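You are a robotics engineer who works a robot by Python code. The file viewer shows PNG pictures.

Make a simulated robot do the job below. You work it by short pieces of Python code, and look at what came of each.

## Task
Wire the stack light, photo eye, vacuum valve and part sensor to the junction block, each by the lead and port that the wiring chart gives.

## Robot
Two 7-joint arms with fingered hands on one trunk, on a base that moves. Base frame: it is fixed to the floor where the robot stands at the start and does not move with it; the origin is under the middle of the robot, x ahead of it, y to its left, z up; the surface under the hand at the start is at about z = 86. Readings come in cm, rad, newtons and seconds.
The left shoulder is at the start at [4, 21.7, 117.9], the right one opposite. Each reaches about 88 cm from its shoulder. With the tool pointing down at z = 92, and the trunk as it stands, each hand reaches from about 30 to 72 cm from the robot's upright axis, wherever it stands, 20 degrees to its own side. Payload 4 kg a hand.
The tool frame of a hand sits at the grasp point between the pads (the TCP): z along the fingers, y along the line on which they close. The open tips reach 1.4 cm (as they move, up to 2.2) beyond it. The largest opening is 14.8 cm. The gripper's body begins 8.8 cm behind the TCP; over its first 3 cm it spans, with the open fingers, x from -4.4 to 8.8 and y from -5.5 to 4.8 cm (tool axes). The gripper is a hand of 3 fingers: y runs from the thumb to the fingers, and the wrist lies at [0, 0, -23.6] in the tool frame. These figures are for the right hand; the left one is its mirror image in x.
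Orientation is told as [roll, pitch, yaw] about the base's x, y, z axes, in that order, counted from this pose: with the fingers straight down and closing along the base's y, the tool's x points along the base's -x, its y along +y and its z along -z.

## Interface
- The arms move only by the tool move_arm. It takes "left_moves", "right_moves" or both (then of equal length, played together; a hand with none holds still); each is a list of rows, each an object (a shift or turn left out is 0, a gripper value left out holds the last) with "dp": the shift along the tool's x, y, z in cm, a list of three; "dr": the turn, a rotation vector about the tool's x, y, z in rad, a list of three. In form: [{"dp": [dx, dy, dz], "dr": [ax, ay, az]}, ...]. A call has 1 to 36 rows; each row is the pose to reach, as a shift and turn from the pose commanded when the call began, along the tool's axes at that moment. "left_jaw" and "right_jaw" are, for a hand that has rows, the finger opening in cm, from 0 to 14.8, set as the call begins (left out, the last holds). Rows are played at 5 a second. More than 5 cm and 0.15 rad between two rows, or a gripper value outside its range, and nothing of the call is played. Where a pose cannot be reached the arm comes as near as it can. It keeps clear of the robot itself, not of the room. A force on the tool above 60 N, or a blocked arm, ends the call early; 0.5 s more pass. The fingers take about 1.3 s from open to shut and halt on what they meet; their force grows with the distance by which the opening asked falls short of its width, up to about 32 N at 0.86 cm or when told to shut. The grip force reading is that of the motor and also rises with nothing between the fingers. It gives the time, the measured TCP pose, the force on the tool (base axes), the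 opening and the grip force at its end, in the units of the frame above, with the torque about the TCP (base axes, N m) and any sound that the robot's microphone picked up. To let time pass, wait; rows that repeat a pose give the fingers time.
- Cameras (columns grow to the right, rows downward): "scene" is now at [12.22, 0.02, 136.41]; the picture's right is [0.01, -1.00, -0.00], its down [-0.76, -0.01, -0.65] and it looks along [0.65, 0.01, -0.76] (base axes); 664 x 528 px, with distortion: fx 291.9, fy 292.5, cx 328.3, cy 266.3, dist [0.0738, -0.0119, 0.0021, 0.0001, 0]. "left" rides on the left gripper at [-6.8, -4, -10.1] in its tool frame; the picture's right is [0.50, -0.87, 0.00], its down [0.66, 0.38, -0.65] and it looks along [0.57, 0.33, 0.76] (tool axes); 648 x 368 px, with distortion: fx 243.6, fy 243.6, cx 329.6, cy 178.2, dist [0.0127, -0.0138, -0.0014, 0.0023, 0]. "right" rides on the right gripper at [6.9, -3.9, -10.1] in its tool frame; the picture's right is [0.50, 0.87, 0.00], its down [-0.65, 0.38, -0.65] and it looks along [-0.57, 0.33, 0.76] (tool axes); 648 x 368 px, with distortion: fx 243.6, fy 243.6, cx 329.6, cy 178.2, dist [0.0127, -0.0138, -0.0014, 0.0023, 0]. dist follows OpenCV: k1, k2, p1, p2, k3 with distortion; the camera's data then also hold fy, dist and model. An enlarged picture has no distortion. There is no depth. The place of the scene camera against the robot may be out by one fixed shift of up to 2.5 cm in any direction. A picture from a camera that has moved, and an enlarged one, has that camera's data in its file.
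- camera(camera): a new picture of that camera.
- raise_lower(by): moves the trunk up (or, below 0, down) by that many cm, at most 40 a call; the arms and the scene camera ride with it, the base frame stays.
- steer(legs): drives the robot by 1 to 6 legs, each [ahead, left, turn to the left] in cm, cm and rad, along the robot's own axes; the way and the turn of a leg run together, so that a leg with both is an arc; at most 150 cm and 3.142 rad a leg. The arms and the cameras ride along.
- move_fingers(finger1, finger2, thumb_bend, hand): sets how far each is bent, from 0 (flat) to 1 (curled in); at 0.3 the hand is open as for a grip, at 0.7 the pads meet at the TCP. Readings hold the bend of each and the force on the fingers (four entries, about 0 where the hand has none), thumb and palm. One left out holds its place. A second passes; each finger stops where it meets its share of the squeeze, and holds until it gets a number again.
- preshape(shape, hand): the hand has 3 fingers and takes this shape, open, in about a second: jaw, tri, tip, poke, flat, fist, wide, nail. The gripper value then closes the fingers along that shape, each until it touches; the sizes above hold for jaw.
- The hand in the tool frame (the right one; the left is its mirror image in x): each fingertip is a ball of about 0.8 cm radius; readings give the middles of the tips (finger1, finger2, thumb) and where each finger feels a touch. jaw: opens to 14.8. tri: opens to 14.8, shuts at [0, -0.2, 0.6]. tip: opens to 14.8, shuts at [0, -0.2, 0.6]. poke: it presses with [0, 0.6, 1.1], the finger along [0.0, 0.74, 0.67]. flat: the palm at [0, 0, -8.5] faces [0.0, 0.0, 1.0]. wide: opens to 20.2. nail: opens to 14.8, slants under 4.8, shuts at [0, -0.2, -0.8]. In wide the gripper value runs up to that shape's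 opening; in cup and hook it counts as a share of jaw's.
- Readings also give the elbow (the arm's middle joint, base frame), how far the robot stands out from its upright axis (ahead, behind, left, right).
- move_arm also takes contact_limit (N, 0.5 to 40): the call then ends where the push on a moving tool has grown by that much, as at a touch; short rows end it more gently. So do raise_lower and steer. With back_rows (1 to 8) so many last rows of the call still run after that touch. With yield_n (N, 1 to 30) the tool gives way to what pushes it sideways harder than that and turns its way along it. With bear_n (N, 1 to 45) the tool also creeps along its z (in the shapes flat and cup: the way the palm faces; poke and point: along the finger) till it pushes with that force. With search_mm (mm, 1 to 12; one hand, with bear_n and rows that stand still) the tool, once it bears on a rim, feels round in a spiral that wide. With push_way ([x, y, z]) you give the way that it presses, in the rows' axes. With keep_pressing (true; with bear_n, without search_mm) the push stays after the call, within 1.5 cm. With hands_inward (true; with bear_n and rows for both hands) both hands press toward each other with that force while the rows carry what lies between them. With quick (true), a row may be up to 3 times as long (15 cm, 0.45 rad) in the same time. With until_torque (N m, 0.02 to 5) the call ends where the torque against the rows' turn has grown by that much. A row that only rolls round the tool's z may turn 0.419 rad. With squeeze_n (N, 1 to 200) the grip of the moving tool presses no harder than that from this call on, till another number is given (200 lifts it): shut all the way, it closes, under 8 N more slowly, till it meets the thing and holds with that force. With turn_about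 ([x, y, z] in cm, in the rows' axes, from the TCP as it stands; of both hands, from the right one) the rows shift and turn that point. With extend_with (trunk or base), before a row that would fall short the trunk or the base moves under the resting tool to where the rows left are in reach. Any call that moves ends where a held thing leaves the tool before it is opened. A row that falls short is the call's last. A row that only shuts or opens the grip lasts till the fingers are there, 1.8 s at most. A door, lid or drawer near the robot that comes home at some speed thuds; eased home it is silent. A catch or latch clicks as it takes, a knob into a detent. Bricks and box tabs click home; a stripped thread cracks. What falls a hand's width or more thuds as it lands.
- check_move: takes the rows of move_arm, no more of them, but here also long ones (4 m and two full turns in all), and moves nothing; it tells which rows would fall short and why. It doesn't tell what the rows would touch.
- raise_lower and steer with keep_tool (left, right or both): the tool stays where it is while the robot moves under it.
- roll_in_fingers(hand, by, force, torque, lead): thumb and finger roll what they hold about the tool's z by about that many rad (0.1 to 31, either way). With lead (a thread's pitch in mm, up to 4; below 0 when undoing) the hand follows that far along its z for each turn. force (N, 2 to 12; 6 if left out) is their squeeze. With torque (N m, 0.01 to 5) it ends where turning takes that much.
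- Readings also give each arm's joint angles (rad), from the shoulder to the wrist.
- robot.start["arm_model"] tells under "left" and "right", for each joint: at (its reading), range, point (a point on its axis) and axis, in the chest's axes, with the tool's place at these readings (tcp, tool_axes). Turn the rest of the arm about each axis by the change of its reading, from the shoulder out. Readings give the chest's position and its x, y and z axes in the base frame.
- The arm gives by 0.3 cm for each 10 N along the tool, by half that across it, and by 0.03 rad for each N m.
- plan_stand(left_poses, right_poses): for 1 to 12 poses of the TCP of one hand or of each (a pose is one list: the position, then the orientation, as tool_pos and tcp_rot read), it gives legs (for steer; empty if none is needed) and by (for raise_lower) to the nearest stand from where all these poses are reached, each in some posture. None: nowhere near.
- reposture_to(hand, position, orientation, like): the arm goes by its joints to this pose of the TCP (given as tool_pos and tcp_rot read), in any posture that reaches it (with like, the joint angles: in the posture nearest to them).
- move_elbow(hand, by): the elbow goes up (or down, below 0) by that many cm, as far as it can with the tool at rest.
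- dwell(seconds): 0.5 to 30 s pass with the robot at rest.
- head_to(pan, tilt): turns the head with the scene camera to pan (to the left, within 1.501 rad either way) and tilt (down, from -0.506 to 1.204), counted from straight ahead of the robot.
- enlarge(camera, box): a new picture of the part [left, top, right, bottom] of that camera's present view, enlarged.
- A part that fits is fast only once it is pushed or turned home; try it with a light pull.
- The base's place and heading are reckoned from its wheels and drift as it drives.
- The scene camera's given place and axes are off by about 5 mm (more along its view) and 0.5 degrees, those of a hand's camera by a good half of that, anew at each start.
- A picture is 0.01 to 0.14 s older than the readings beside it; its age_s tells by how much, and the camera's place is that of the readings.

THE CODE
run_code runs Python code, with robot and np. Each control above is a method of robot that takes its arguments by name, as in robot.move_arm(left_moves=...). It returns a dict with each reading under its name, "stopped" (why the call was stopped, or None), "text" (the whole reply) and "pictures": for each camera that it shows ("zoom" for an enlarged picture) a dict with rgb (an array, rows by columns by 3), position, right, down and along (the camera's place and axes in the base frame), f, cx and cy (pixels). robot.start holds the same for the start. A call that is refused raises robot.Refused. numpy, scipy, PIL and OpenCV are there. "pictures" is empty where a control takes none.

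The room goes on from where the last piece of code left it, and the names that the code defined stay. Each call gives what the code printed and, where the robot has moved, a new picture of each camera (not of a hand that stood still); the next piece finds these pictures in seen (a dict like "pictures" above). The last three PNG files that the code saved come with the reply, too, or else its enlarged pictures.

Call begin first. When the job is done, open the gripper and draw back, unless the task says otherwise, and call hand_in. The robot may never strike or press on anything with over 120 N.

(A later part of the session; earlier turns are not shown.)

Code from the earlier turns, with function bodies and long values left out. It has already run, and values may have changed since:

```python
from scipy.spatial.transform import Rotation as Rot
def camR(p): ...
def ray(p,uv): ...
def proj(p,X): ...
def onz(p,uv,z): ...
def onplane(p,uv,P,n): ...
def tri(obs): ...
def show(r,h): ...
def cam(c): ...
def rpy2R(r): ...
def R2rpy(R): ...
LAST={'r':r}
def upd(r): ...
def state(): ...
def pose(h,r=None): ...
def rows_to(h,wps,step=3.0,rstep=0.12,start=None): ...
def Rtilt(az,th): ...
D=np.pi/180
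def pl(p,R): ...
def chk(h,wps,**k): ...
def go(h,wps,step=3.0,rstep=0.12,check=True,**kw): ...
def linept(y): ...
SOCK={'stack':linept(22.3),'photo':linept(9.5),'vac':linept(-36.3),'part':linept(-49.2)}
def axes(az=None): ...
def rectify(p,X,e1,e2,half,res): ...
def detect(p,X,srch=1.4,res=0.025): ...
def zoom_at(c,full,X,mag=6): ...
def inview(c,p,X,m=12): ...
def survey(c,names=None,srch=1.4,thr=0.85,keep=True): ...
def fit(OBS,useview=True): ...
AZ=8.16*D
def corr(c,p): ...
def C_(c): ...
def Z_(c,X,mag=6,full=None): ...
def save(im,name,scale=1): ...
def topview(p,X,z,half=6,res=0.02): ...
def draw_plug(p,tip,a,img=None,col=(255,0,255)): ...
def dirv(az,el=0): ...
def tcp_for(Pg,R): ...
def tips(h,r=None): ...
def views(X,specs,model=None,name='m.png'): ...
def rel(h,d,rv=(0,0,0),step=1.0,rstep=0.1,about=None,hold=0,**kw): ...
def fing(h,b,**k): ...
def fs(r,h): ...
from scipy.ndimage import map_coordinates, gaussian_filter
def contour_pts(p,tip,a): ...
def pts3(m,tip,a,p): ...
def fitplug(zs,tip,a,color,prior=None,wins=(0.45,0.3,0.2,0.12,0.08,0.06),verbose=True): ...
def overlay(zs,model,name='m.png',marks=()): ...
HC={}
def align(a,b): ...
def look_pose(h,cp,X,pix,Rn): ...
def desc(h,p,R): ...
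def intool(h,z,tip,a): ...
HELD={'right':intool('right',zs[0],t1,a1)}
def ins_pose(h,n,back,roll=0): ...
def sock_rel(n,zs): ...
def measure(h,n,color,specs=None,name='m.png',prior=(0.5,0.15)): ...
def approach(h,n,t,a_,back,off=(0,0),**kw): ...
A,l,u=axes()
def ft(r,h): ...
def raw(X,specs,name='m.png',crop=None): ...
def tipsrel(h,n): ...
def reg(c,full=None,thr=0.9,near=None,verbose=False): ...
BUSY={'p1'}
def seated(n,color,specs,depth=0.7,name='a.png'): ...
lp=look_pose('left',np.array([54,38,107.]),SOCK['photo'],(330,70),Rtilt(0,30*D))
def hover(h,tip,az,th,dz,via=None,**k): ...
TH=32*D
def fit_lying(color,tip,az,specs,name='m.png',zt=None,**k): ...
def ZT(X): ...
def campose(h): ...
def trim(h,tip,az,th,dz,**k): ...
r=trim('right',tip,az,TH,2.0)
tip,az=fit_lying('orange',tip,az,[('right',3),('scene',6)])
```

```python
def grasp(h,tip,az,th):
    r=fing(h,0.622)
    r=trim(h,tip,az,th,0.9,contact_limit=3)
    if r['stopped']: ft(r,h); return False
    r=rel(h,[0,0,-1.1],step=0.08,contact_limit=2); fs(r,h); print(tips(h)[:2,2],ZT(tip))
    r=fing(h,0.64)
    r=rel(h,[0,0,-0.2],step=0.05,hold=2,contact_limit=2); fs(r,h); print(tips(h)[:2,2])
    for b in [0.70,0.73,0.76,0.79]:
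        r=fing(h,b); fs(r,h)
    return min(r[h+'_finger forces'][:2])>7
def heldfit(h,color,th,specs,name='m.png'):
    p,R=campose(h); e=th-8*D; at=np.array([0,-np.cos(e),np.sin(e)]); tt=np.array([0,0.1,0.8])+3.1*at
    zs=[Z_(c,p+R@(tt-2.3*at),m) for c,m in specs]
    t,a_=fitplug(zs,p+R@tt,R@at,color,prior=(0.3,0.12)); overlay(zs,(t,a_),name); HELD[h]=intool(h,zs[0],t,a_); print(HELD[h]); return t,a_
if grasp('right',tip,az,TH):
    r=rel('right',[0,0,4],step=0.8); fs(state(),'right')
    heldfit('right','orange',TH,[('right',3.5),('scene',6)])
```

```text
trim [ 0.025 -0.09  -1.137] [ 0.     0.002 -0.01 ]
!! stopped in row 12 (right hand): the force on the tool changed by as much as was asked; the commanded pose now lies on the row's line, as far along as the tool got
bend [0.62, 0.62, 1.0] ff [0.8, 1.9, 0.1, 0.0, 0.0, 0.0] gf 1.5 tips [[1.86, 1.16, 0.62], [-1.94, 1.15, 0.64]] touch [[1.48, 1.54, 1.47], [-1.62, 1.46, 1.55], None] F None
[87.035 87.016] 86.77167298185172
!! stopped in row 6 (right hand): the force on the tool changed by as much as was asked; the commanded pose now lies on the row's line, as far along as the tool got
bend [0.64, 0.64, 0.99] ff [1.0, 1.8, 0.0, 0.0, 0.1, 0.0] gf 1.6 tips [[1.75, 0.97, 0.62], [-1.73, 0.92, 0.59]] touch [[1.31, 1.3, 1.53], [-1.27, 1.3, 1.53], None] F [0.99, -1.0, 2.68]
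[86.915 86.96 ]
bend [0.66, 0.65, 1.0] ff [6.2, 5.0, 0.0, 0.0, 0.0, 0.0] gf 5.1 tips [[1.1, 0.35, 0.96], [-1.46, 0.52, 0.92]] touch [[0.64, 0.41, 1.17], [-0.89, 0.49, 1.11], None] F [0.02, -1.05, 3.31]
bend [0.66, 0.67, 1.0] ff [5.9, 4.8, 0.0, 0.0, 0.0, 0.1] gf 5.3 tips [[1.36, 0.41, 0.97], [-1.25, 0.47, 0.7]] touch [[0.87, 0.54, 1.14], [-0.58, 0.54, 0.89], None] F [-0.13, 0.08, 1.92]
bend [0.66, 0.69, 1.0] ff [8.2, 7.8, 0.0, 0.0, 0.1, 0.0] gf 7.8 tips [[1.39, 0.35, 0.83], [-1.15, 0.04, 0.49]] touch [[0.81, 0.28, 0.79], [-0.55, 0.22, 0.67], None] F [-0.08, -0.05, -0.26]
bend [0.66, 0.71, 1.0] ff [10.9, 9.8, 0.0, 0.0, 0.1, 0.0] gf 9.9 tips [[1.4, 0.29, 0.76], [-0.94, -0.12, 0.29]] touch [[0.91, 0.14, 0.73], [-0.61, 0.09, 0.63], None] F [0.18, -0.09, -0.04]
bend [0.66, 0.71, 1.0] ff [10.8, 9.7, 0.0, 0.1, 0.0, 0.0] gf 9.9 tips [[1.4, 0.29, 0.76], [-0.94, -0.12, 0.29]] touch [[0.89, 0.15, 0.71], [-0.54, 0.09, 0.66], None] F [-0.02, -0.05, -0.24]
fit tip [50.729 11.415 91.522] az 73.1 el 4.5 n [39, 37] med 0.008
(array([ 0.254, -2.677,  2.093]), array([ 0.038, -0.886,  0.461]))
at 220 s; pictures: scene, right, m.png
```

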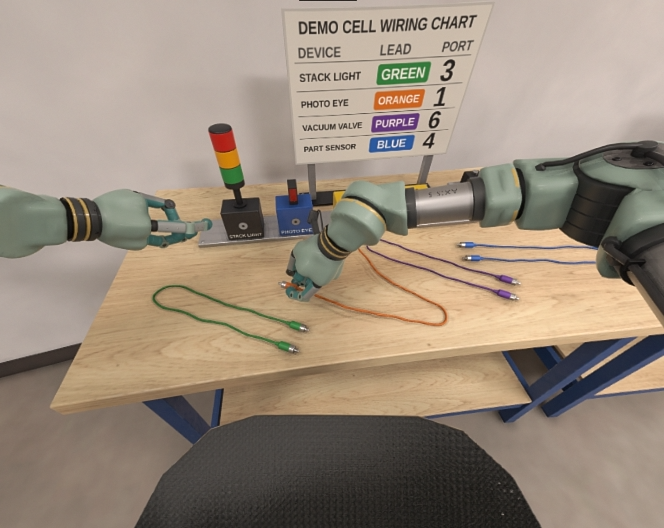

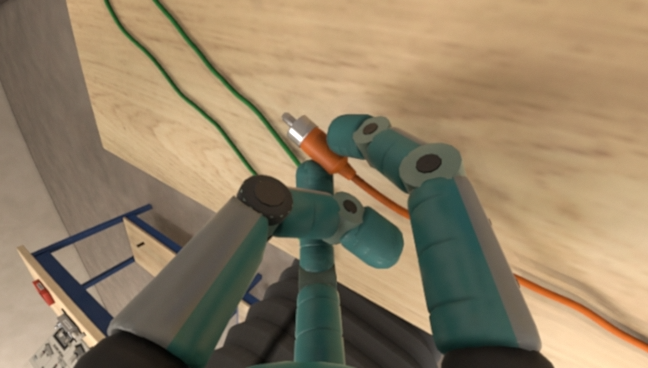

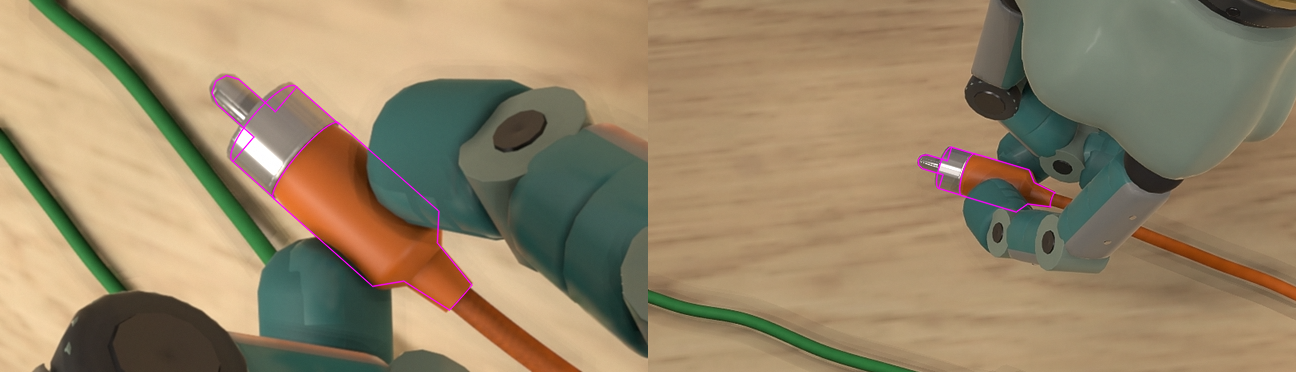

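```python
def measure(h,n,color,specs=None,name='m.png',prior=(0.2,0.06),update=True):
    o='left' if h=='right' else 'right'; A,l,u=axes()
    p,R=campose(h); tt,at=HELD[h]; tg=p+R@tt; ag=R@at
    mid=(SOCK[n]+tg-4*ag)/2; zs=[]; info=[]
    for c,m in (specs or [(h,3.5),(o,6)]):
        full=C_(c); d=reg(c,full,near=SOCK[n]); z=Z_(c,mid,m,full); z['position']=z['position']+d; zs.append(z); info.append((c,np.round(d,2)))
        if c==h: tg=tg+d
    t,a_=fitplug(zs,tg,ag,color,prior=prior,wins=(0.3,0.2,0.12,0.08,0.06)); overlay(zs,(t,a_),name,[SOCK[n]])
    if update: HELD[h]=intool(h,[z for z in zs if z['cam']==h][0],t,a_)
    e=t-SOCK[n]; print('  ',info,'tip rel socket: along %.2f left %.2f up %.2f | yaw err %.1f el %.1f'%(e@A,e@l,e@u,(np.arctan2(a_[1],a_[0])-AZ)/D,np.arcsin(a_[2])/D))
    return t,a_
ip=ins_pose('right','photo',3.5); desc('right',*ip)
t_=chk('right',[(ip[0]+[-3,0,2],ip[1]),ip,ins_pose('right','photo',-2)]); print(t_)
if t_.startswith('every'):
    r=go('right',[(ip[0]+[-3,0,2],ip[1]),ip],step=1.5,rstep=0.08); fs(state(),'right')
    t,a1=measure('right','photo','orange',name='a.png')
```

```text
right tcp [64.218  8.516 92.208] z [ 0.454  0.084 -0.887] wrist [ 53.5     6.544 113.141] cam [ 63.938   1.746 102.641]
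every row is in reach
right fingertips at the last pose, as now bent (base frame): [[70.2, 7.9, 91.6], [69.8, 10.3, 92.1], [65.5, 8.5, 94.4]]
bend [0.66, 0.71, 1.0] ff [10.2, 9.5, 0.0, 0.1, 0.0, 0.0] gf 10.0 tips [[1.4, 0.29, 0.76], [-0.94, -0.12, 0.29]] touch [[0.87, 0.22, 0.65], [-0.52, 0.13, 0.59], None] F [0.21, 0.09, -0.37]
fit tip [67.692  8.983 91.527] az 9.0 el -0.3 n [32, 23] med 0.009
   [('right', array([ 0.1 , -0.05, -0.07])), ('left', array([-0.14, -0.03,  0.13]))] tip rel socket: along -3.34 left 0.10 up -0.06 | yaw err 0.9 el -0.3
at 225 s; pictures: scene, right, a.png
```

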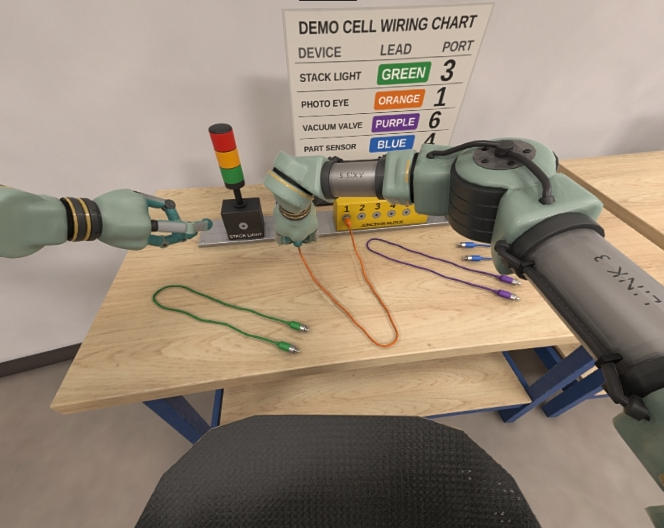

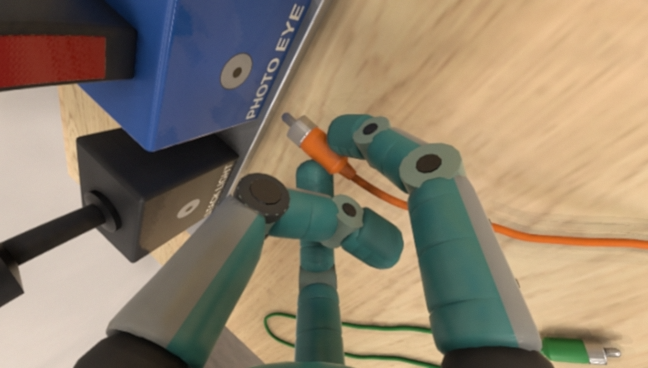

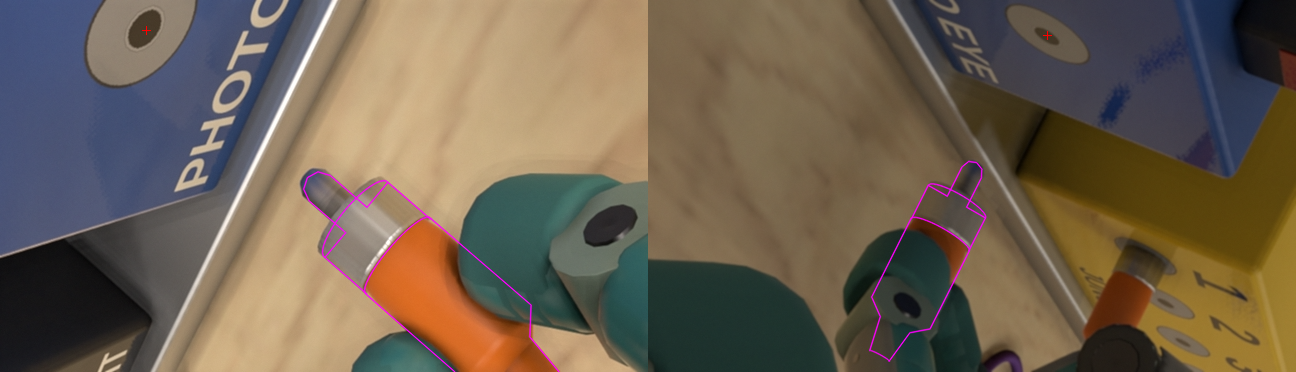

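```python
def reg(c,full=None,thr=0.9,near=None,verbose=False):
    full=full or C_(c); M=np.eye(3)*0.01; b=np.zeros(3); used=[]
    ns=sorted(SOCK,key=lambda n:np.linalg.norm(SOCK[n]-near))
    for n in ns[:6]:
        X=SOCK[n]
        if n in BUSY or not inview(c,full,X,8): continue
        v=X-full['position']; v/=np.linalg.norm(v)
        if v@axes()[0]<0.12: continue
        z=Z_(c,X,6,full); Y,sc,im=detect(z,X,0.6)
        if sc<thr: continue
        w=0.3+1/(1+(np.linalg.norm(X-near)/3)**2) if not used else 0.15
        P=w*(np.eye(3)-np.outer(v,v)); M+=P; b+=P@(X-Y); used.append(n)
        if len(used)>=2: break
    d=np.linalg.solve(M,b)
    if verbose: print(c,used,d)
    return d
r=approach('right','photo',t,a1,0.8,contact_limit=3)
t,a1=measure('right','photo','orange',name='a.png')
r=approach('right','photo',t,a1,0.35,step=0.15,contact_limit=3); ft(r,'right')
BUSY.add('photo')
for i in range(4):
    r=rel('right',0.3*A+(0.05*u if i>0 else 0),step=0.1,hold=3); ft(r,'right')
    F=np.array(r['right_mean force'])@A
    if r['stopped'] or F<-7: break
t,a1=measure('right','photo','orange',update=False,prior=(0.3,0.06))
```

```text
fit tip [70.213  9.233 91.561] az 7.6 el -0.1 n [39, 26] med 0.007
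   [('right', array([ 0.08, -0.08, -0.02])), ('left', array([-0.12, -0.03,  0.12]))] tip rel socket: along -0.81 left -0.01 up -0.03 | yaw err -0.6 el -0.1
F a,l,u [-0.3 -0.2  0. ] p a,l,u [67.79 -0.75 92.26] ff [10.3, 9.5] tips [[1.4, 0.29, 0.76], [-0.94, -0.12, 0.29]] []
F a,l,u [ 0.3  0.2 -0.1] p a,l,u [68.08 -0.67 92.24] ff [10.3, 9.5] tips [[1.4, 0.29, 0.76], [-0.94, -0.12, 0.29]] []
F a,l,u [-1.6  0.2 -0.3] p a,l,u [68.28 -0.79 92.44] ff [10.3, 10.5] tips [[1.38, 0.34, 0.76], [-0.87, 0.02, 0.26]] []
F a,l,u [-4.3  0.4 -0.3] p a,l,u [68.81 -0.75 92.35] ff [10.8, 11.5] tips [[1.38, 0.34, 0.76], [-0.87, 0.02, 0.26]] []
F a,l,u [-6.1 -0.1  0.3] p a,l,u [68.9  -0.73 92.54] ff [11.1, 11.8] tips [[1.35, 0.46, 0.85], [-0.91, 0.02, 0.39]] []
fit tip [71.366  9.507 91.323] az 11.9 el -6.6 n [37, 6] med 0.01
   [('right', array([0., 0., 0.])), ('left', array([-0.13, -0.09,  0.12]))] tip rel socket: along 0.37 left 0.09 up -0.27 | yaw err 3.8 el -6.6
at 235 s; pictures: scene, right, a.png, m.png
```

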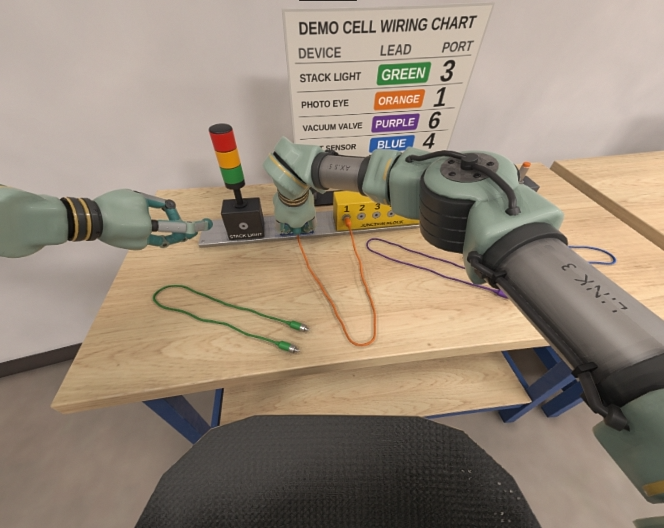

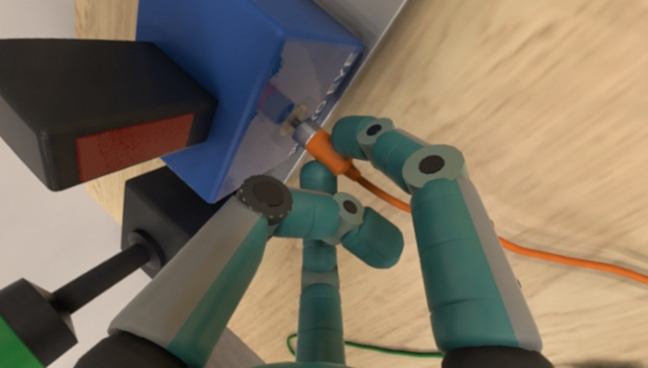

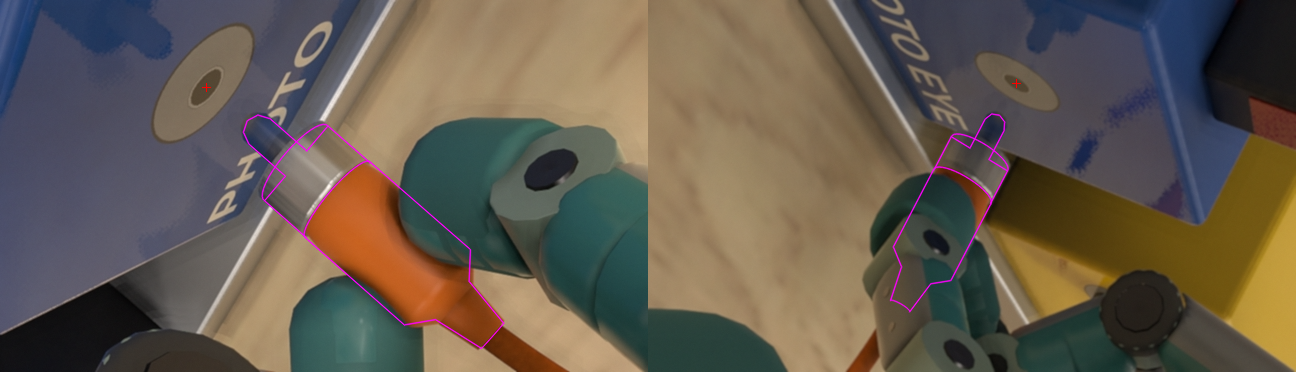

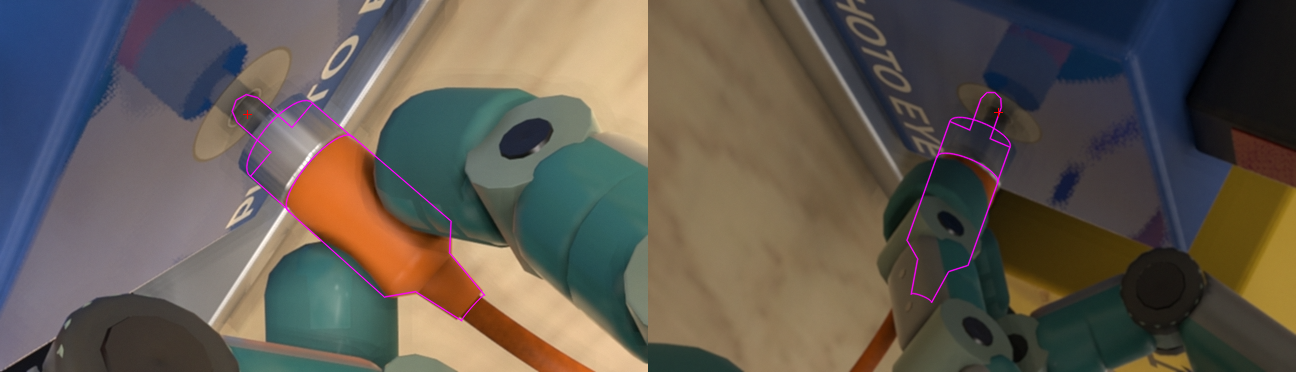

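```python
def depthfit(h,n,color,depth=0.4,name='m.png',other=True):
    "own-camera fit with the pin tied to the hole"
    A,l,u=axes(); full=C_(h); d=reg(h,full,near=SOCK[n]); z=Z_(h,SOCK[n]-1.8*A,4,full); z['position']=z['position']+d
    t,a_=fitplug([z],SOCK[n]+depth*A,A,color,prior=(np.array([0.5,0.07,0.02]),np.array([0.06,0.03])),wins=(0.3,0.2,0.12,0.08,0.06),verbose=False)
    e=t-SOCK[n]; print('   own cam: depth %.2f left %.2f yaw %.1f el %.1f'%(e@A,e@l,(np.arctan2(a_[1],a_[0])-AZ)/D,np.arcsin(a_[2])/D))
    zs=[z]
    if other:
        o='left' if h=='right' else 'right'; full=C_(o); d=reg(o,full,near=SOCK[n]); z=Z_(o,SOCK[n]-1.8*A,6,full); z['position']=z['position']+d; zs.append(z)
    overlay(zs,(t,a_),name,[SOCK[n]]); return e@A
depthfit('right','photo','orange')
r=rel('right',0.3*A+0.05*u,step=0.1,hold=3); ft(r,'right')
depthfit('right','photo','orange',0.5)
```

```text
own cam: depth 0.46 left -0.05 yaw 0.2 el -0.2
F a,l,u [-9.   0.1  0.6] p a,l,u [69.02 -0.55 92.63] ff [11.3, 12.0] tips [[1.44, 0.67, 0.78], [-0.95, 0.3, 0.42]] []
   own cam: depth 0.46 left -0.10 yaw -0.2 el -0.2
at 237 s; pictures: scene, m.png
```

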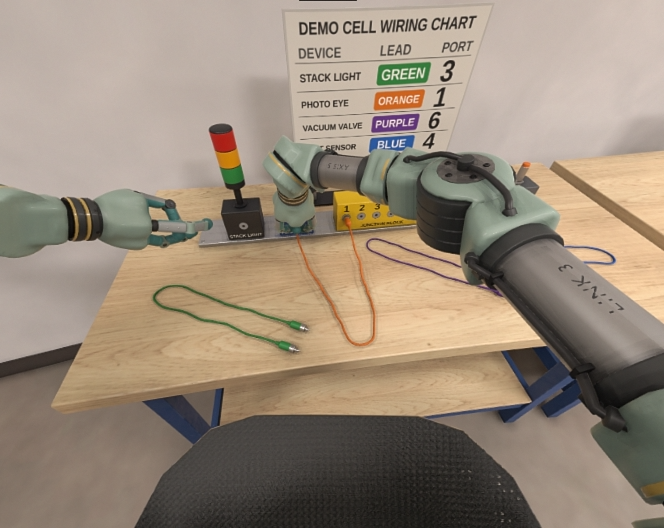

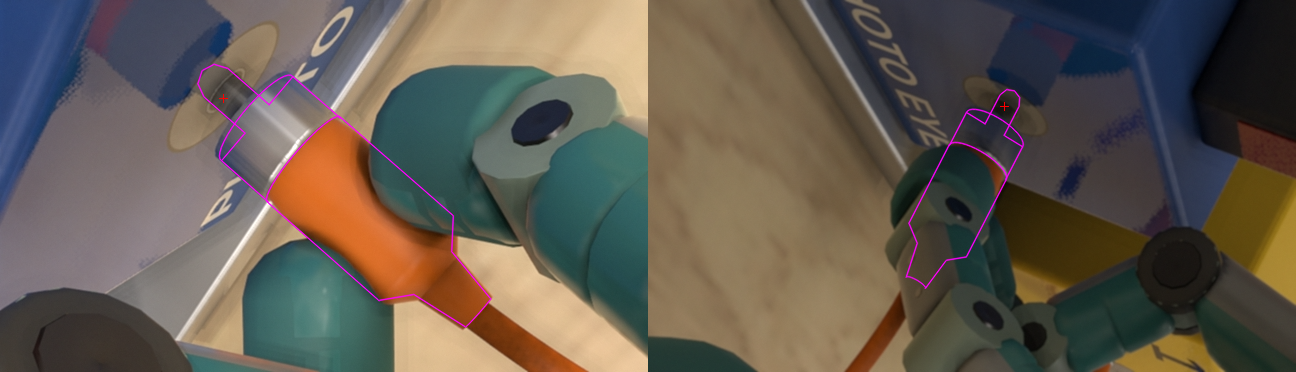

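```python
r=rel('right',0.18*A+0.04*u,step=0.06,hold=4); ft(r,'right')
depthfit('right','photo','orange',0.5)
r=rel('right',-0.4*A-0.08*u,step=0.1,hold=3); ft(r,'right')
r=fing('right',0.62); ft(r,'right')
r=rel('right',-1.6*A,step=0.3,hold=2); ft(r,'right')
t,a1=seated('photo','orange',[('right',4),('left',6)],0.5)
print(tipsrel('right','photo'))
```

```text
F a,l,u [-9.9  0.2  0.5] p a,l,u [69.26 -0.77 92.56] ff [11.4, 12.7] tips [[1.41, 0.74, 0.79], [-0.95, 0.3, 0.42]] []
   own cam: depth 0.47 left 0.15 yaw 1.2 el -1.8
F a,l,u [-4.3  0.1  0.3] p a,l,u [69.21 -0.67 92.45] ff [10.1, 11.0] tips [[1.4, 0.58, 0.83], [-0.93, 0.16, 0.39]] []
F a,l,u [-0.7  0.3 -0.1] p a,l,u [69.22 -0.75 92.39] ff [0.1, 0.1] tips [[1.98, 1.19, 0.63], [-2.05, 1.1, 0.6]] []
F a,l,u [ 0.1  0.1 -0.6] p a,l,u [67.49 -0.87 92.36] ff [0.0, 0.1] tips [[1.98, 1.19, 0.63], [-2.05, 1.1, 0.6]] []
right [] [0. 0. 0.]
left ['p3'] [ 0.001 -0.026  0.085]
fit tip [71.452  9.39  91.656] az 8.4 el 1.6 n [49, 36] med 0.013
depth 0.44 left -0.03 up 0.07 yaw 0.3 el 1.6
[-4.857 -0.045 -0.309]
at 244 s; pictures: scene, right, m.png, a.png
```

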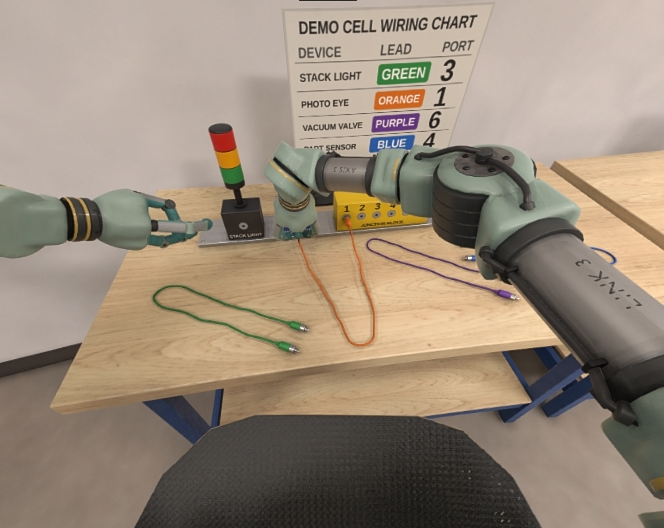

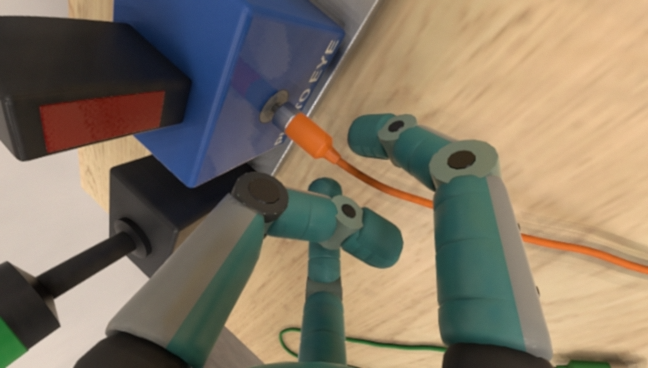

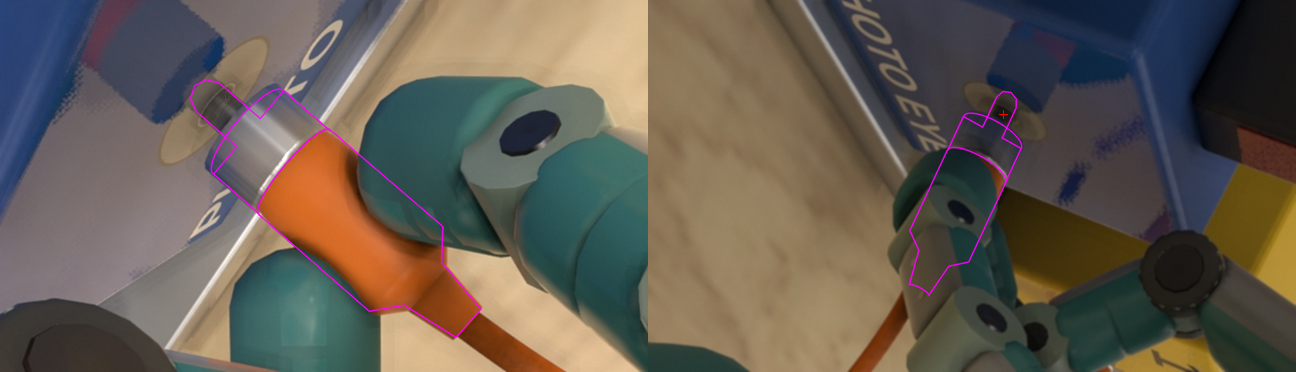

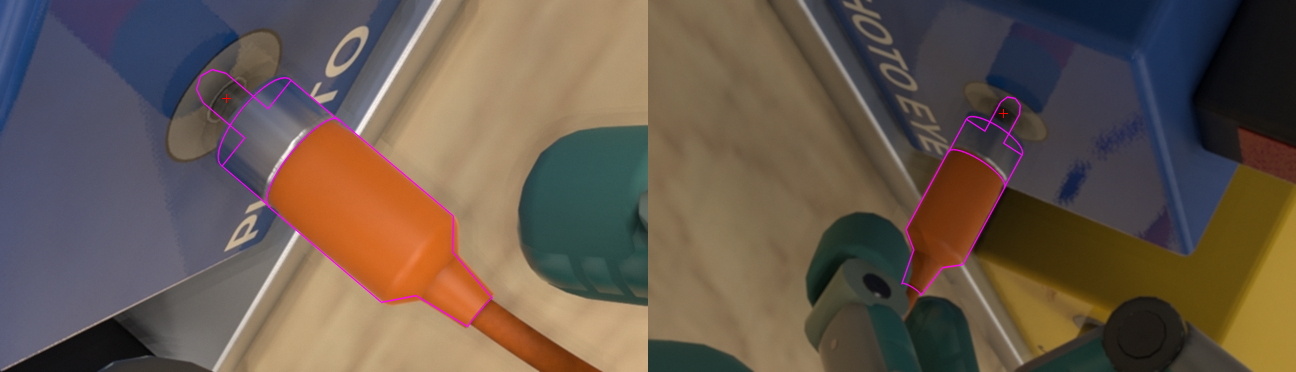

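```python
import io,contextlib
def quiet(f,*a,**k):
    with contextlib.redirect_stdout(io.StringIO()): return f(*a,**k)
def push_home(h,n,color,specs=None,comp=0.2,fmax=19,updir=None):
    A,l,u=axes(); o='left' if h=='right' else 'right'; specs=specs or [(h,4),(o,6)]; ud=u if updir is None else updir
    snap=False; dep=0.5
    for i in range(9):
        t,a_=quiet(seated,n,color,specs,dep); dep=(t-SOCK[n])@A; yaw=np.arctan2(a_[1],a_[0])-AZ; el=np.arcsin(a_[2])
        F=np.array(LAST['r'].get(h+'_mean force') or LAST['r'][h+'_force'])@A
        print('   depth %.2f yaw %.1f el %.1f F %.1f'%(dep,yaw/D,el/D,F))
        if (snap and F<-13) or F<-fmax: break
        c=np.clip(np.array([yaw,el])*3.8*0.8,-0.2,0.2); fw=0.35 if max(abs(yaw),abs(el))<3.5*D else 0.0
        r=rel(h,fw*A+comp*fw*ud+c[0]*l+c[1]*u,step=0.12,hold=3); ft(r,h)
        if 'snap' in r['text']: snap=True; dep=0.9
        if r['stopped']: break
    return snap
def let_go(h,n,color,specs=None,comp=0.2,updir=None,openb=0.62):
    A,l,u=axes(); o='left' if h=='right' else 'right'; specs=specs or [(h,4),(o,6)]; ud=u if updir is None else updir
    F=np.array(LAST['r'][h+'_mean force'])@A; b=(-F-2)/11.5
    r=rel(h,-b*A-comp*b*ud,step=0.2,hold=3); ft(r,h)
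    for i in range(4):
        r=rel(h,-0.2*A-comp*0.2*ud,step=0.1,hold=3); ft(r,h)
        if np.array(r[h+'_mean force'])@A>1.5: break
    r=fing(h,openb); ft(r,h)
    r=rel(h,-1.0*A+1.5*ud,step=0.5,hold=1); ft(r,h)
    return seated(n,color,specs,0.94)
for b in [0.68,0.73,0.76]:
    r=fing('right',b); ft(r,'right')
print(tipsrel('right','photo'))
ok=push_home('right','photo','orange'); print(ok)
```

```text
F a,l,u [-0.1 -0.1 -0. ] p a,l,u [67.47 -0.88 92.39] ff [1.2, 0.9] tips [[0.86, 0.41, 0.65], [-1.14, 0.62, 0.56]] []
F a,l,u [-2.9 -0.1  0.2] p a,l,u [67.46 -0.84 92.49] ff [7.9, 7.0] tips [[0.84, 0.32, 0.36], [-0.7, 0.29, 0.51]] []
F a,l,u [-3.9 -0.4 -0.3] p a,l,u [67.42 -0.87 92.46] ff [10.1, 8.7] tips [[0.65, 0.28, 0.29], [-0.8, 0.14, 0.39]] []
[-4.236  0.017  0.473]
   depth 0.47 yaw -1.0 el 2.4 F -3.9
F a,l,u [-8.6 -0.6  0.2] p a,l,u [67.6  -0.74 92.69] ff [12.2, 9.5] tips [[0.72, 0.42, 0.4], [-0.76, 0.48, 0.36]] []
   depth 0.37 yaw -1.7 el 1.9 F -8.6
F a,l,u [-11.3  -0.7  -0.6] p a,l,u [67.78 -0.83 92.71] ff [12.2, 10.7] tips [[0.7, 0.51, 0.46], [-0.82, 0.66, 0.42]] []
   depth 0.43 yaw -0.5 el 0.6 F -11.3
F a,l,u [-10.5  -1.1  -0.3] p a,l,u [68.15 -0.81 92.93] ff [10.9, 9.7] tips [[0.68, 0.61, 0.43], [-0.82, 0.66, 0.42]] ['heard: snap']
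   depth 0.89 yaw -1.4 el -0.8 F -10.5
F a,l,u [-13.4  -1.1   0.2] p a,l,u [68.32 -1.01 92.99] ff [13.4, 13.4] tips [[0.68, 0.64, 0.41], [-0.76, 0.72, 0.51]] []
   depth 0.98 yaw -0.4 el 0.3 F -13.4
True
at 254 s; pictures: scene, right, a.png
```

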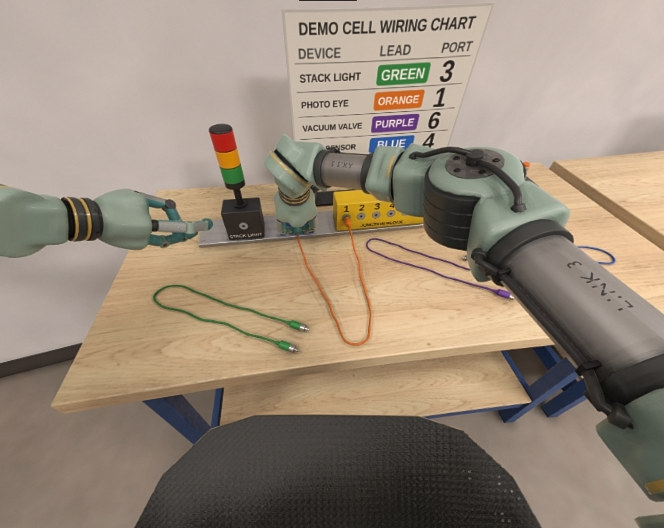

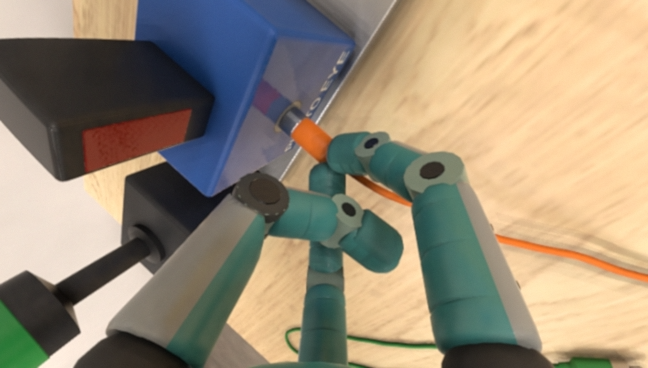

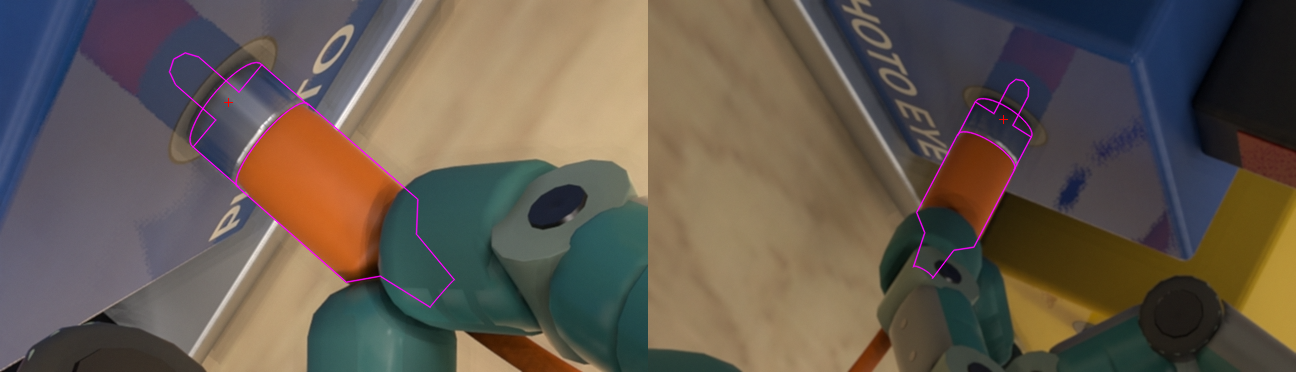

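```python
let_go('right','photo','orange')
r=rel('right',-3*A+8*u,step=1.5)
def obs_pose(h,n,off=(-13,31,15.5)):
    A,l,u=axes(); sg=1 if h=='left' else -1
    return look_pose(h,SOCK[n]+off[0]*A+sg*off[1]*l+off[2]*u,SOCK[n],(330,70),Rtilt(AZ-sg*8*D,30*D))
op=obs_pose('right','stack',(-15,36,16)); desc('right',*op); t_=chk('right',[op]); print(t_)
if t_.startswith('every'): r=go('right',op)
state()
X=np.array([42,8,86.8]); zs=Z_('scene',X,6); save(topview(zs,X,86.8),'m.png')
```

```text
F a,l,u [-2.1 -0.1 -2.1] p a,l,u [68.   -0.92 92.72] ff [9.2, 9.6] tips [[0.64, 0.2, 0.29], [-0.83, 0.22, 0.41]] []
F a,l,u [ 0.3 -0.3 -1.9] p a,l,u [67.84 -1.07 92.62] ff [9.2, 9.4] tips [[0.69, 0.12, 0.36], [-0.74, 0.12, 0.35]] []
F a,l,u [ 2.5  0.7 -1.5] p a,l,u [67.71 -1.   92.54] ff [8.9, 9.2] tips [[0.72, 0.01, 0.16], [-0.81, -0.01, 0.32]] []
F a,l,u [ 0.5  0.3 -0.2] p a,l,u [67.57 -0.99 92.66] ff [0.1, 0.1] tips [[1.99, 1.09, 0.62], [-1.96, 1.06, 0.58]] []
F a,l,u [-0.2  0.5 -0.9] p a,l,u [66.68 -1.04 94.14] ff [0.1, 0.0] tips [[1.99, 1.09, 0.62], [-1.96, 1.06, 0.58]] []
right [] [0. 0. 0.]
left [] [0. 0. 0.]
fit tip [71.948  9.532 91.523] az 8.0 el -1.6 n [41, 37] med 0.012
depth 0.95 left 0.04 up -0.07 yaw -0.2 el -1.6
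right tcp [ 58.473  -3.475 104.678] z [ 0.477  0.755 -0.451] wrist [ 47.227 -21.292 115.312] cam [ 59.434 -15.539 107.556]
every row is in reach
right fingertips at the last pose, as now bent (base frame): [[58.9, -4.3, 102.5], [57.0, -1.7, 104.9], [54.6, -6.2, 104.6]]
at 266 s; pictures: scene, right, a.png, m.png
```

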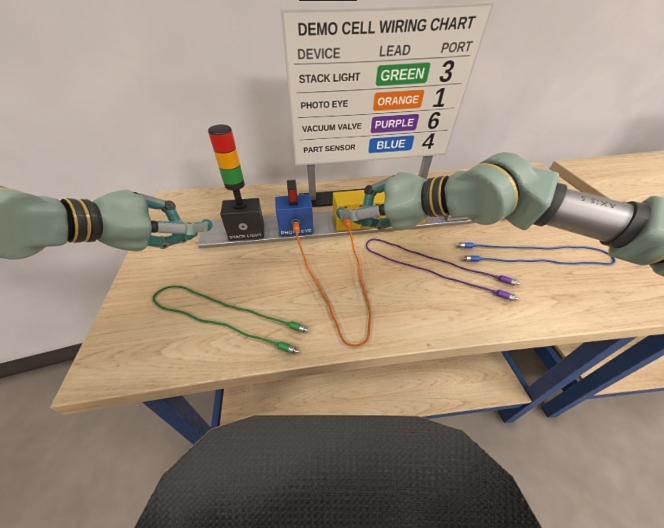

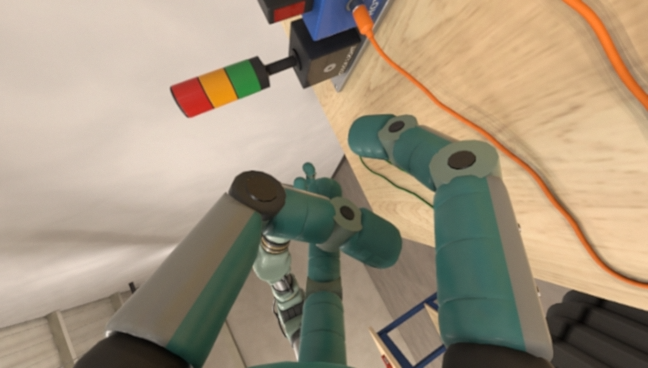

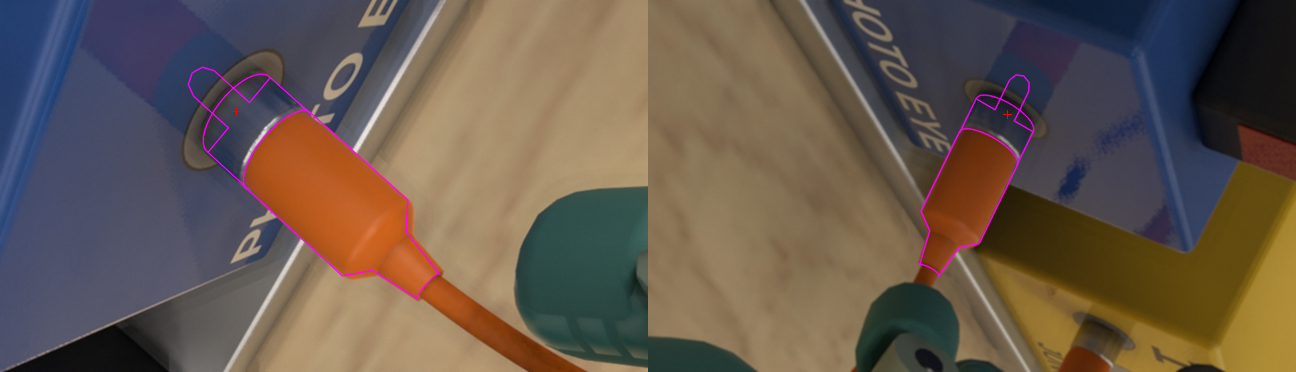

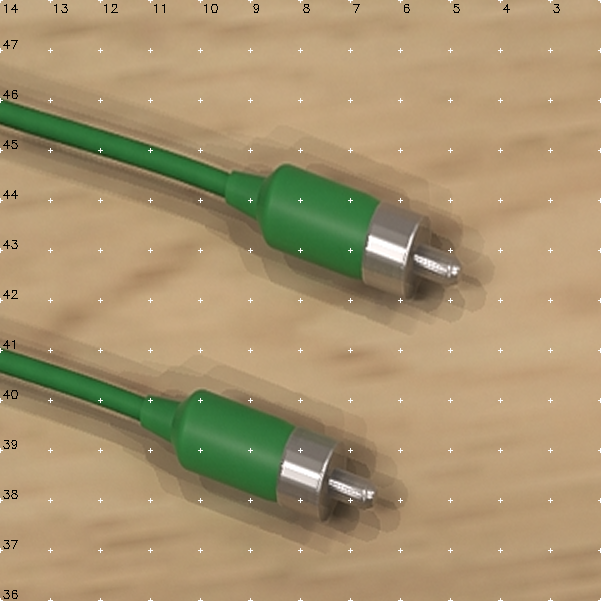

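```python
tip=np.array([42.52,4.78,86.8]); az=-111*D; TH=32*D
Rg=Rtilt(az,TH); Pg=tip-3.1*dirv(az)
wps=[(tcp_for(Pg+[2,6,9],Rg),Rg),(tcp_for(Pg+[0,0,2.2],Rg),Rg)]
t_=chk('left',wps+[(tcp_for(Pg,Rg),Rg)]); print(t_)
if t_.startswith('every'):
    r=fing('left',0.615); r=rel('left',[0,0,0],squeeze_n=30)
    r=go('left',wps[:1]); r=go('left',wps[1:],step=1.5); state(); print(r['left_joint angles'],r['left_elbow'])
    tip,az=fit_lying('green',tip,az,[('left',3),('scene',6)])
```

```text
every row is in reach
left fingertips at the last pose, as now bent (base frame): [[45.9, 7.2, 86.5], [41.6, 8.8, 86.5], [45.0, 11.5, 89.4]]
[1.447, 0.695, -1.686, 1.831, -1.604, 1.22, -1.281] [33.44, 42.82, 115.26]
fit tip [42.527  4.617 86.644] az -111.5 el -0.0 n [39, 28] med 0.013
at 274 s; pictures: scene, left, m.png
```

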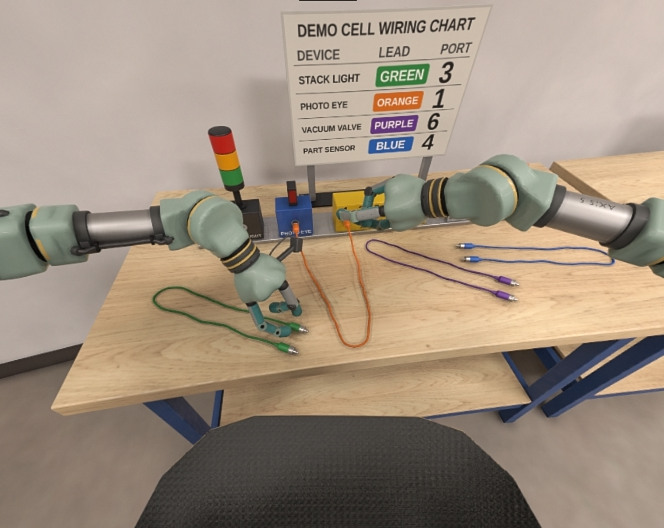

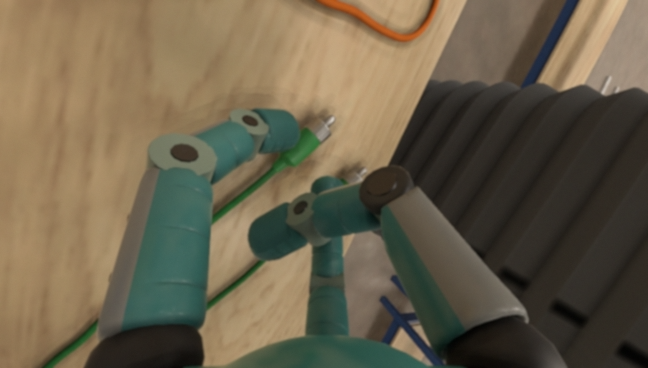

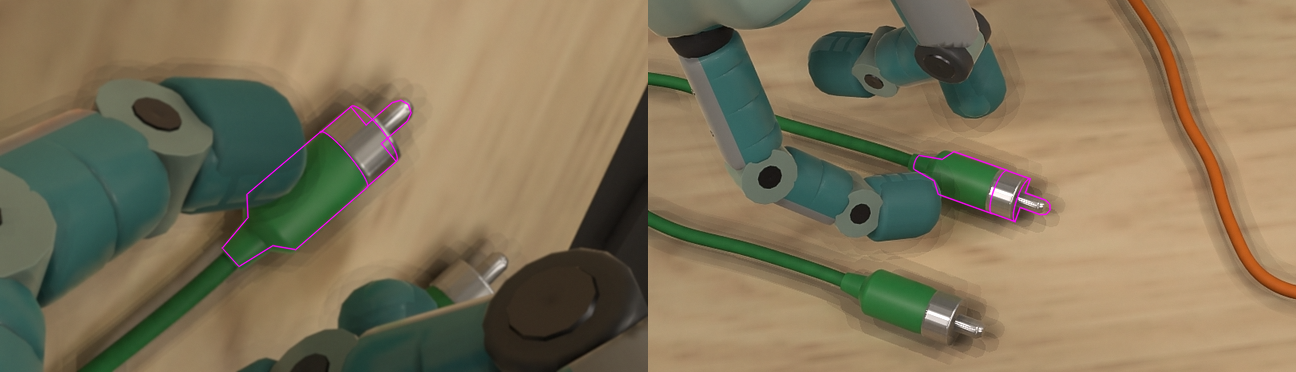

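```python
if grasp('left',tip,az,TH):
    r=rel('left',[0,0,4],step=0.8); fs(state(),'left')
    heldfit('left','green',TH,[('left',3.5),('scene',6)])
```

```text
trim [ 0.103 -0.081 -1.555] [-0.     0.    -0.007]
!! stopped in row 8 (left hand): the force on the tool changed by as much as was asked; the commanded pose now lies on the row's line, as far along as the tool got
bend [0.62, 0.62, 1.0] ff [0.6, 0.6, 0.0, 0.0, 0.1, 0.0] gf 0.7 tips [[-2.06, 1.31, 0.51], [2.03, 1.19, 0.56]] touch [[-1.57, 1.58, 1.44], [1.61, 1.62, 1.43], None] F None
[86.966 87.   ] 86.79014870370747
!! stopped in row 6 (left hand): the force on the tool changed by as much as was asked; the commanded pose now lies on the row's line, as far along as the tool got
bend [0.64, 0.64, 1.0] ff [3.9, 1.2, 0.0, 0.1, 0.0, 0.0] gf 2.3 tips [[-1.43, 0.81, 0.67], [1.56, 0.94, 0.72]] touch [[-1.18, 1.17, 1.72], [1.29, 1.32, 1.63], None] F [-0.28, 0.14, 1.31]
[87.125 87.007]
bend [0.66, 0.66, 1.0] ff [4.4, 6.1, 0.0, 0.1, 0.1, 0.0] gf 5.5 tips [[-1.34, 0.6, 0.81], [1.32, 0.54, 0.83]] touch [[-0.74, 0.54, 0.92], [0.93, 0.72, 1.26], None] F [0.55, 0.29, 3.19]
bend [0.68, 0.67, 1.0] ff [7.9, 7.8, 0.0, 0.0, 0.0, 0.0] gf 8.2 tips [[-1.21, 0.3, 0.62], [1.29, 0.35, 0.66]] touch [[-0.71, 0.29, 0.58], [0.81, 0.41, 0.79], None] F [-0.16, -0.06, 1.06]
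bend [0.69, 0.68, 1.0] ff [10.3, 10.4, 0.0, 0.1, 0.1, 0.1] gf 10.8 tips [[-1.15, 0.05, 0.56], [1.32, 0.25, 0.56]] touch [[-0.54, 0.2, 0.6], [0.68, 0.23, 0.77], None] F [0.07, -0.05, -0.24]
bend [0.7, 0.68, 1.0] ff [10.6, 11.0, 0.1, 0.0, 0.1, 0.0] gf 10.5 tips [[-1.11, -0.06, 0.36], [1.34, 0.06, 0.57]] touch [[-0.61, -0.06, 0.58], [0.81, 0.08, 0.71], None] F [0.21, 0.04, 0.14]
bend [0.7, 0.68, 1.0] ff [10.6, 11.0, 0.1, 0.0, 0.1, 0.0] gf 10.7 tips [[-1.11, -0.06, 0.36], [1.34, 0.06, 0.57]] touch [[-0.6, 0.01, 0.51], [0.71, 0.19, 0.68], None] F [-0.04, 0.58, -0.6]
fit tip [42.013  4.186 91.564] az -115.8 el 8.3 n [21, 28] med 0.013
(array([ 0.323, -2.701,  2.026]), array([ 0.073, -0.913,  0.401]))
at 288 s; pictures: scene, left, m.png
```

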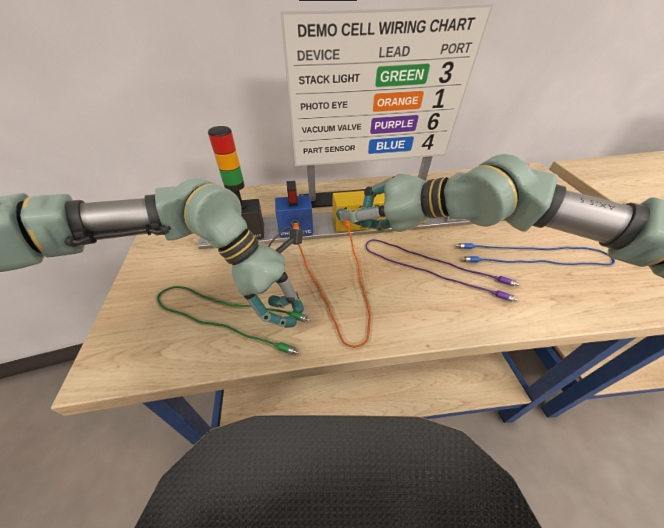

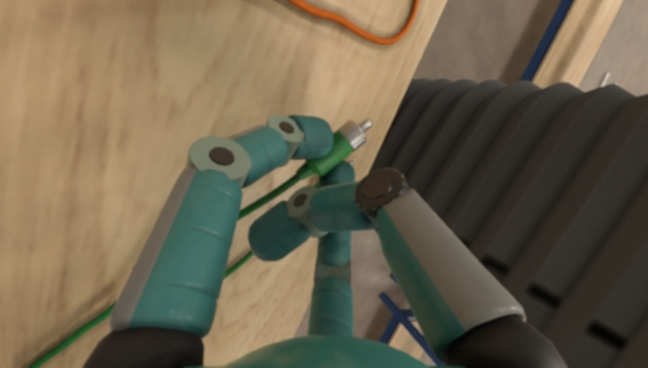

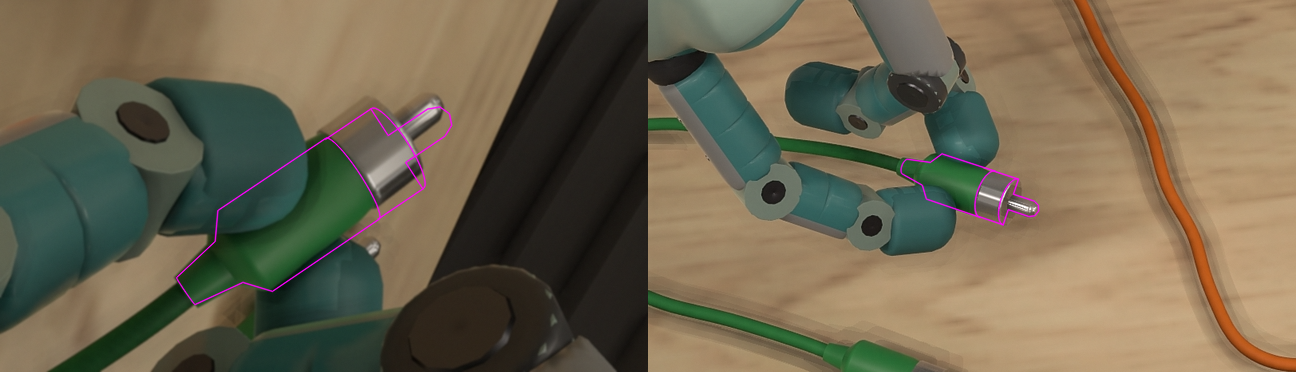

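```python
p,R=campose('left'); tt,at=HELD['left']
zs=[Z_(c,p+R@(tt-2.3*at),m) for c,m in [('left',3.5),('scene',6)]]
for z,pts in zip(zs,[[(335,185),(300,240),(345,215),(265,270),(210,280),(250,150),(330,270),(450,220),(290,290)],[(310,185),(300,170),(270,220),(315,140),(400,250)]]):
    im=gaussian_filter(z['rgb'].astype(float),(1,1,0)); ch=im/im.sum(2,keepdims=True); oy=78 if z['cam']=='scene' else 0
    for x,y in pts: print(z['cam'],(x,y),np.round(im[y+oy,x]),ch[y+oy,x])
```

```text
left (335, 185) [52. 90. 52.] [0.269 0.462 0.269]
left (300, 240) [39. 88. 45.] [0.228 0.508 0.264]
left (345, 215) [35. 80. 38.] [0.228 0.522 0.25 ]
left (265, 270) [32. 83. 40.] [0.208 0.534 0.258]
left (210, 280) [43. 81. 45.] [0.254 0.478 0.267]
left (250, 150) [48. 71. 65.] [0.26  0.386 0.354]
left (330, 270) [56. 80. 73.] [0.268 0.383 0.349]
left (450, 220) [42. 34. 24.] [0.418 0.343 0.239]
left (290, 290) [24. 46. 39.] [0.219 0.421 0.361]
scene (310, 185) [44. 92. 51.] [0.235 0.493 0.272]
scene (300, 170) [ 55. 109.  62.] [0.242 0.484 0.274]
scene (270, 220) [53. 93. 88.] [0.228 0.397 0.375]
scene (315, 140) [ 84. 122. 117.] [0.261 0.378 0.361]
scene (400, 250) [170. 141. 108.] [0.405 0.337 0.257]
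at 288 s; pictures: 749_zoom.png, 751_zoom.png
```

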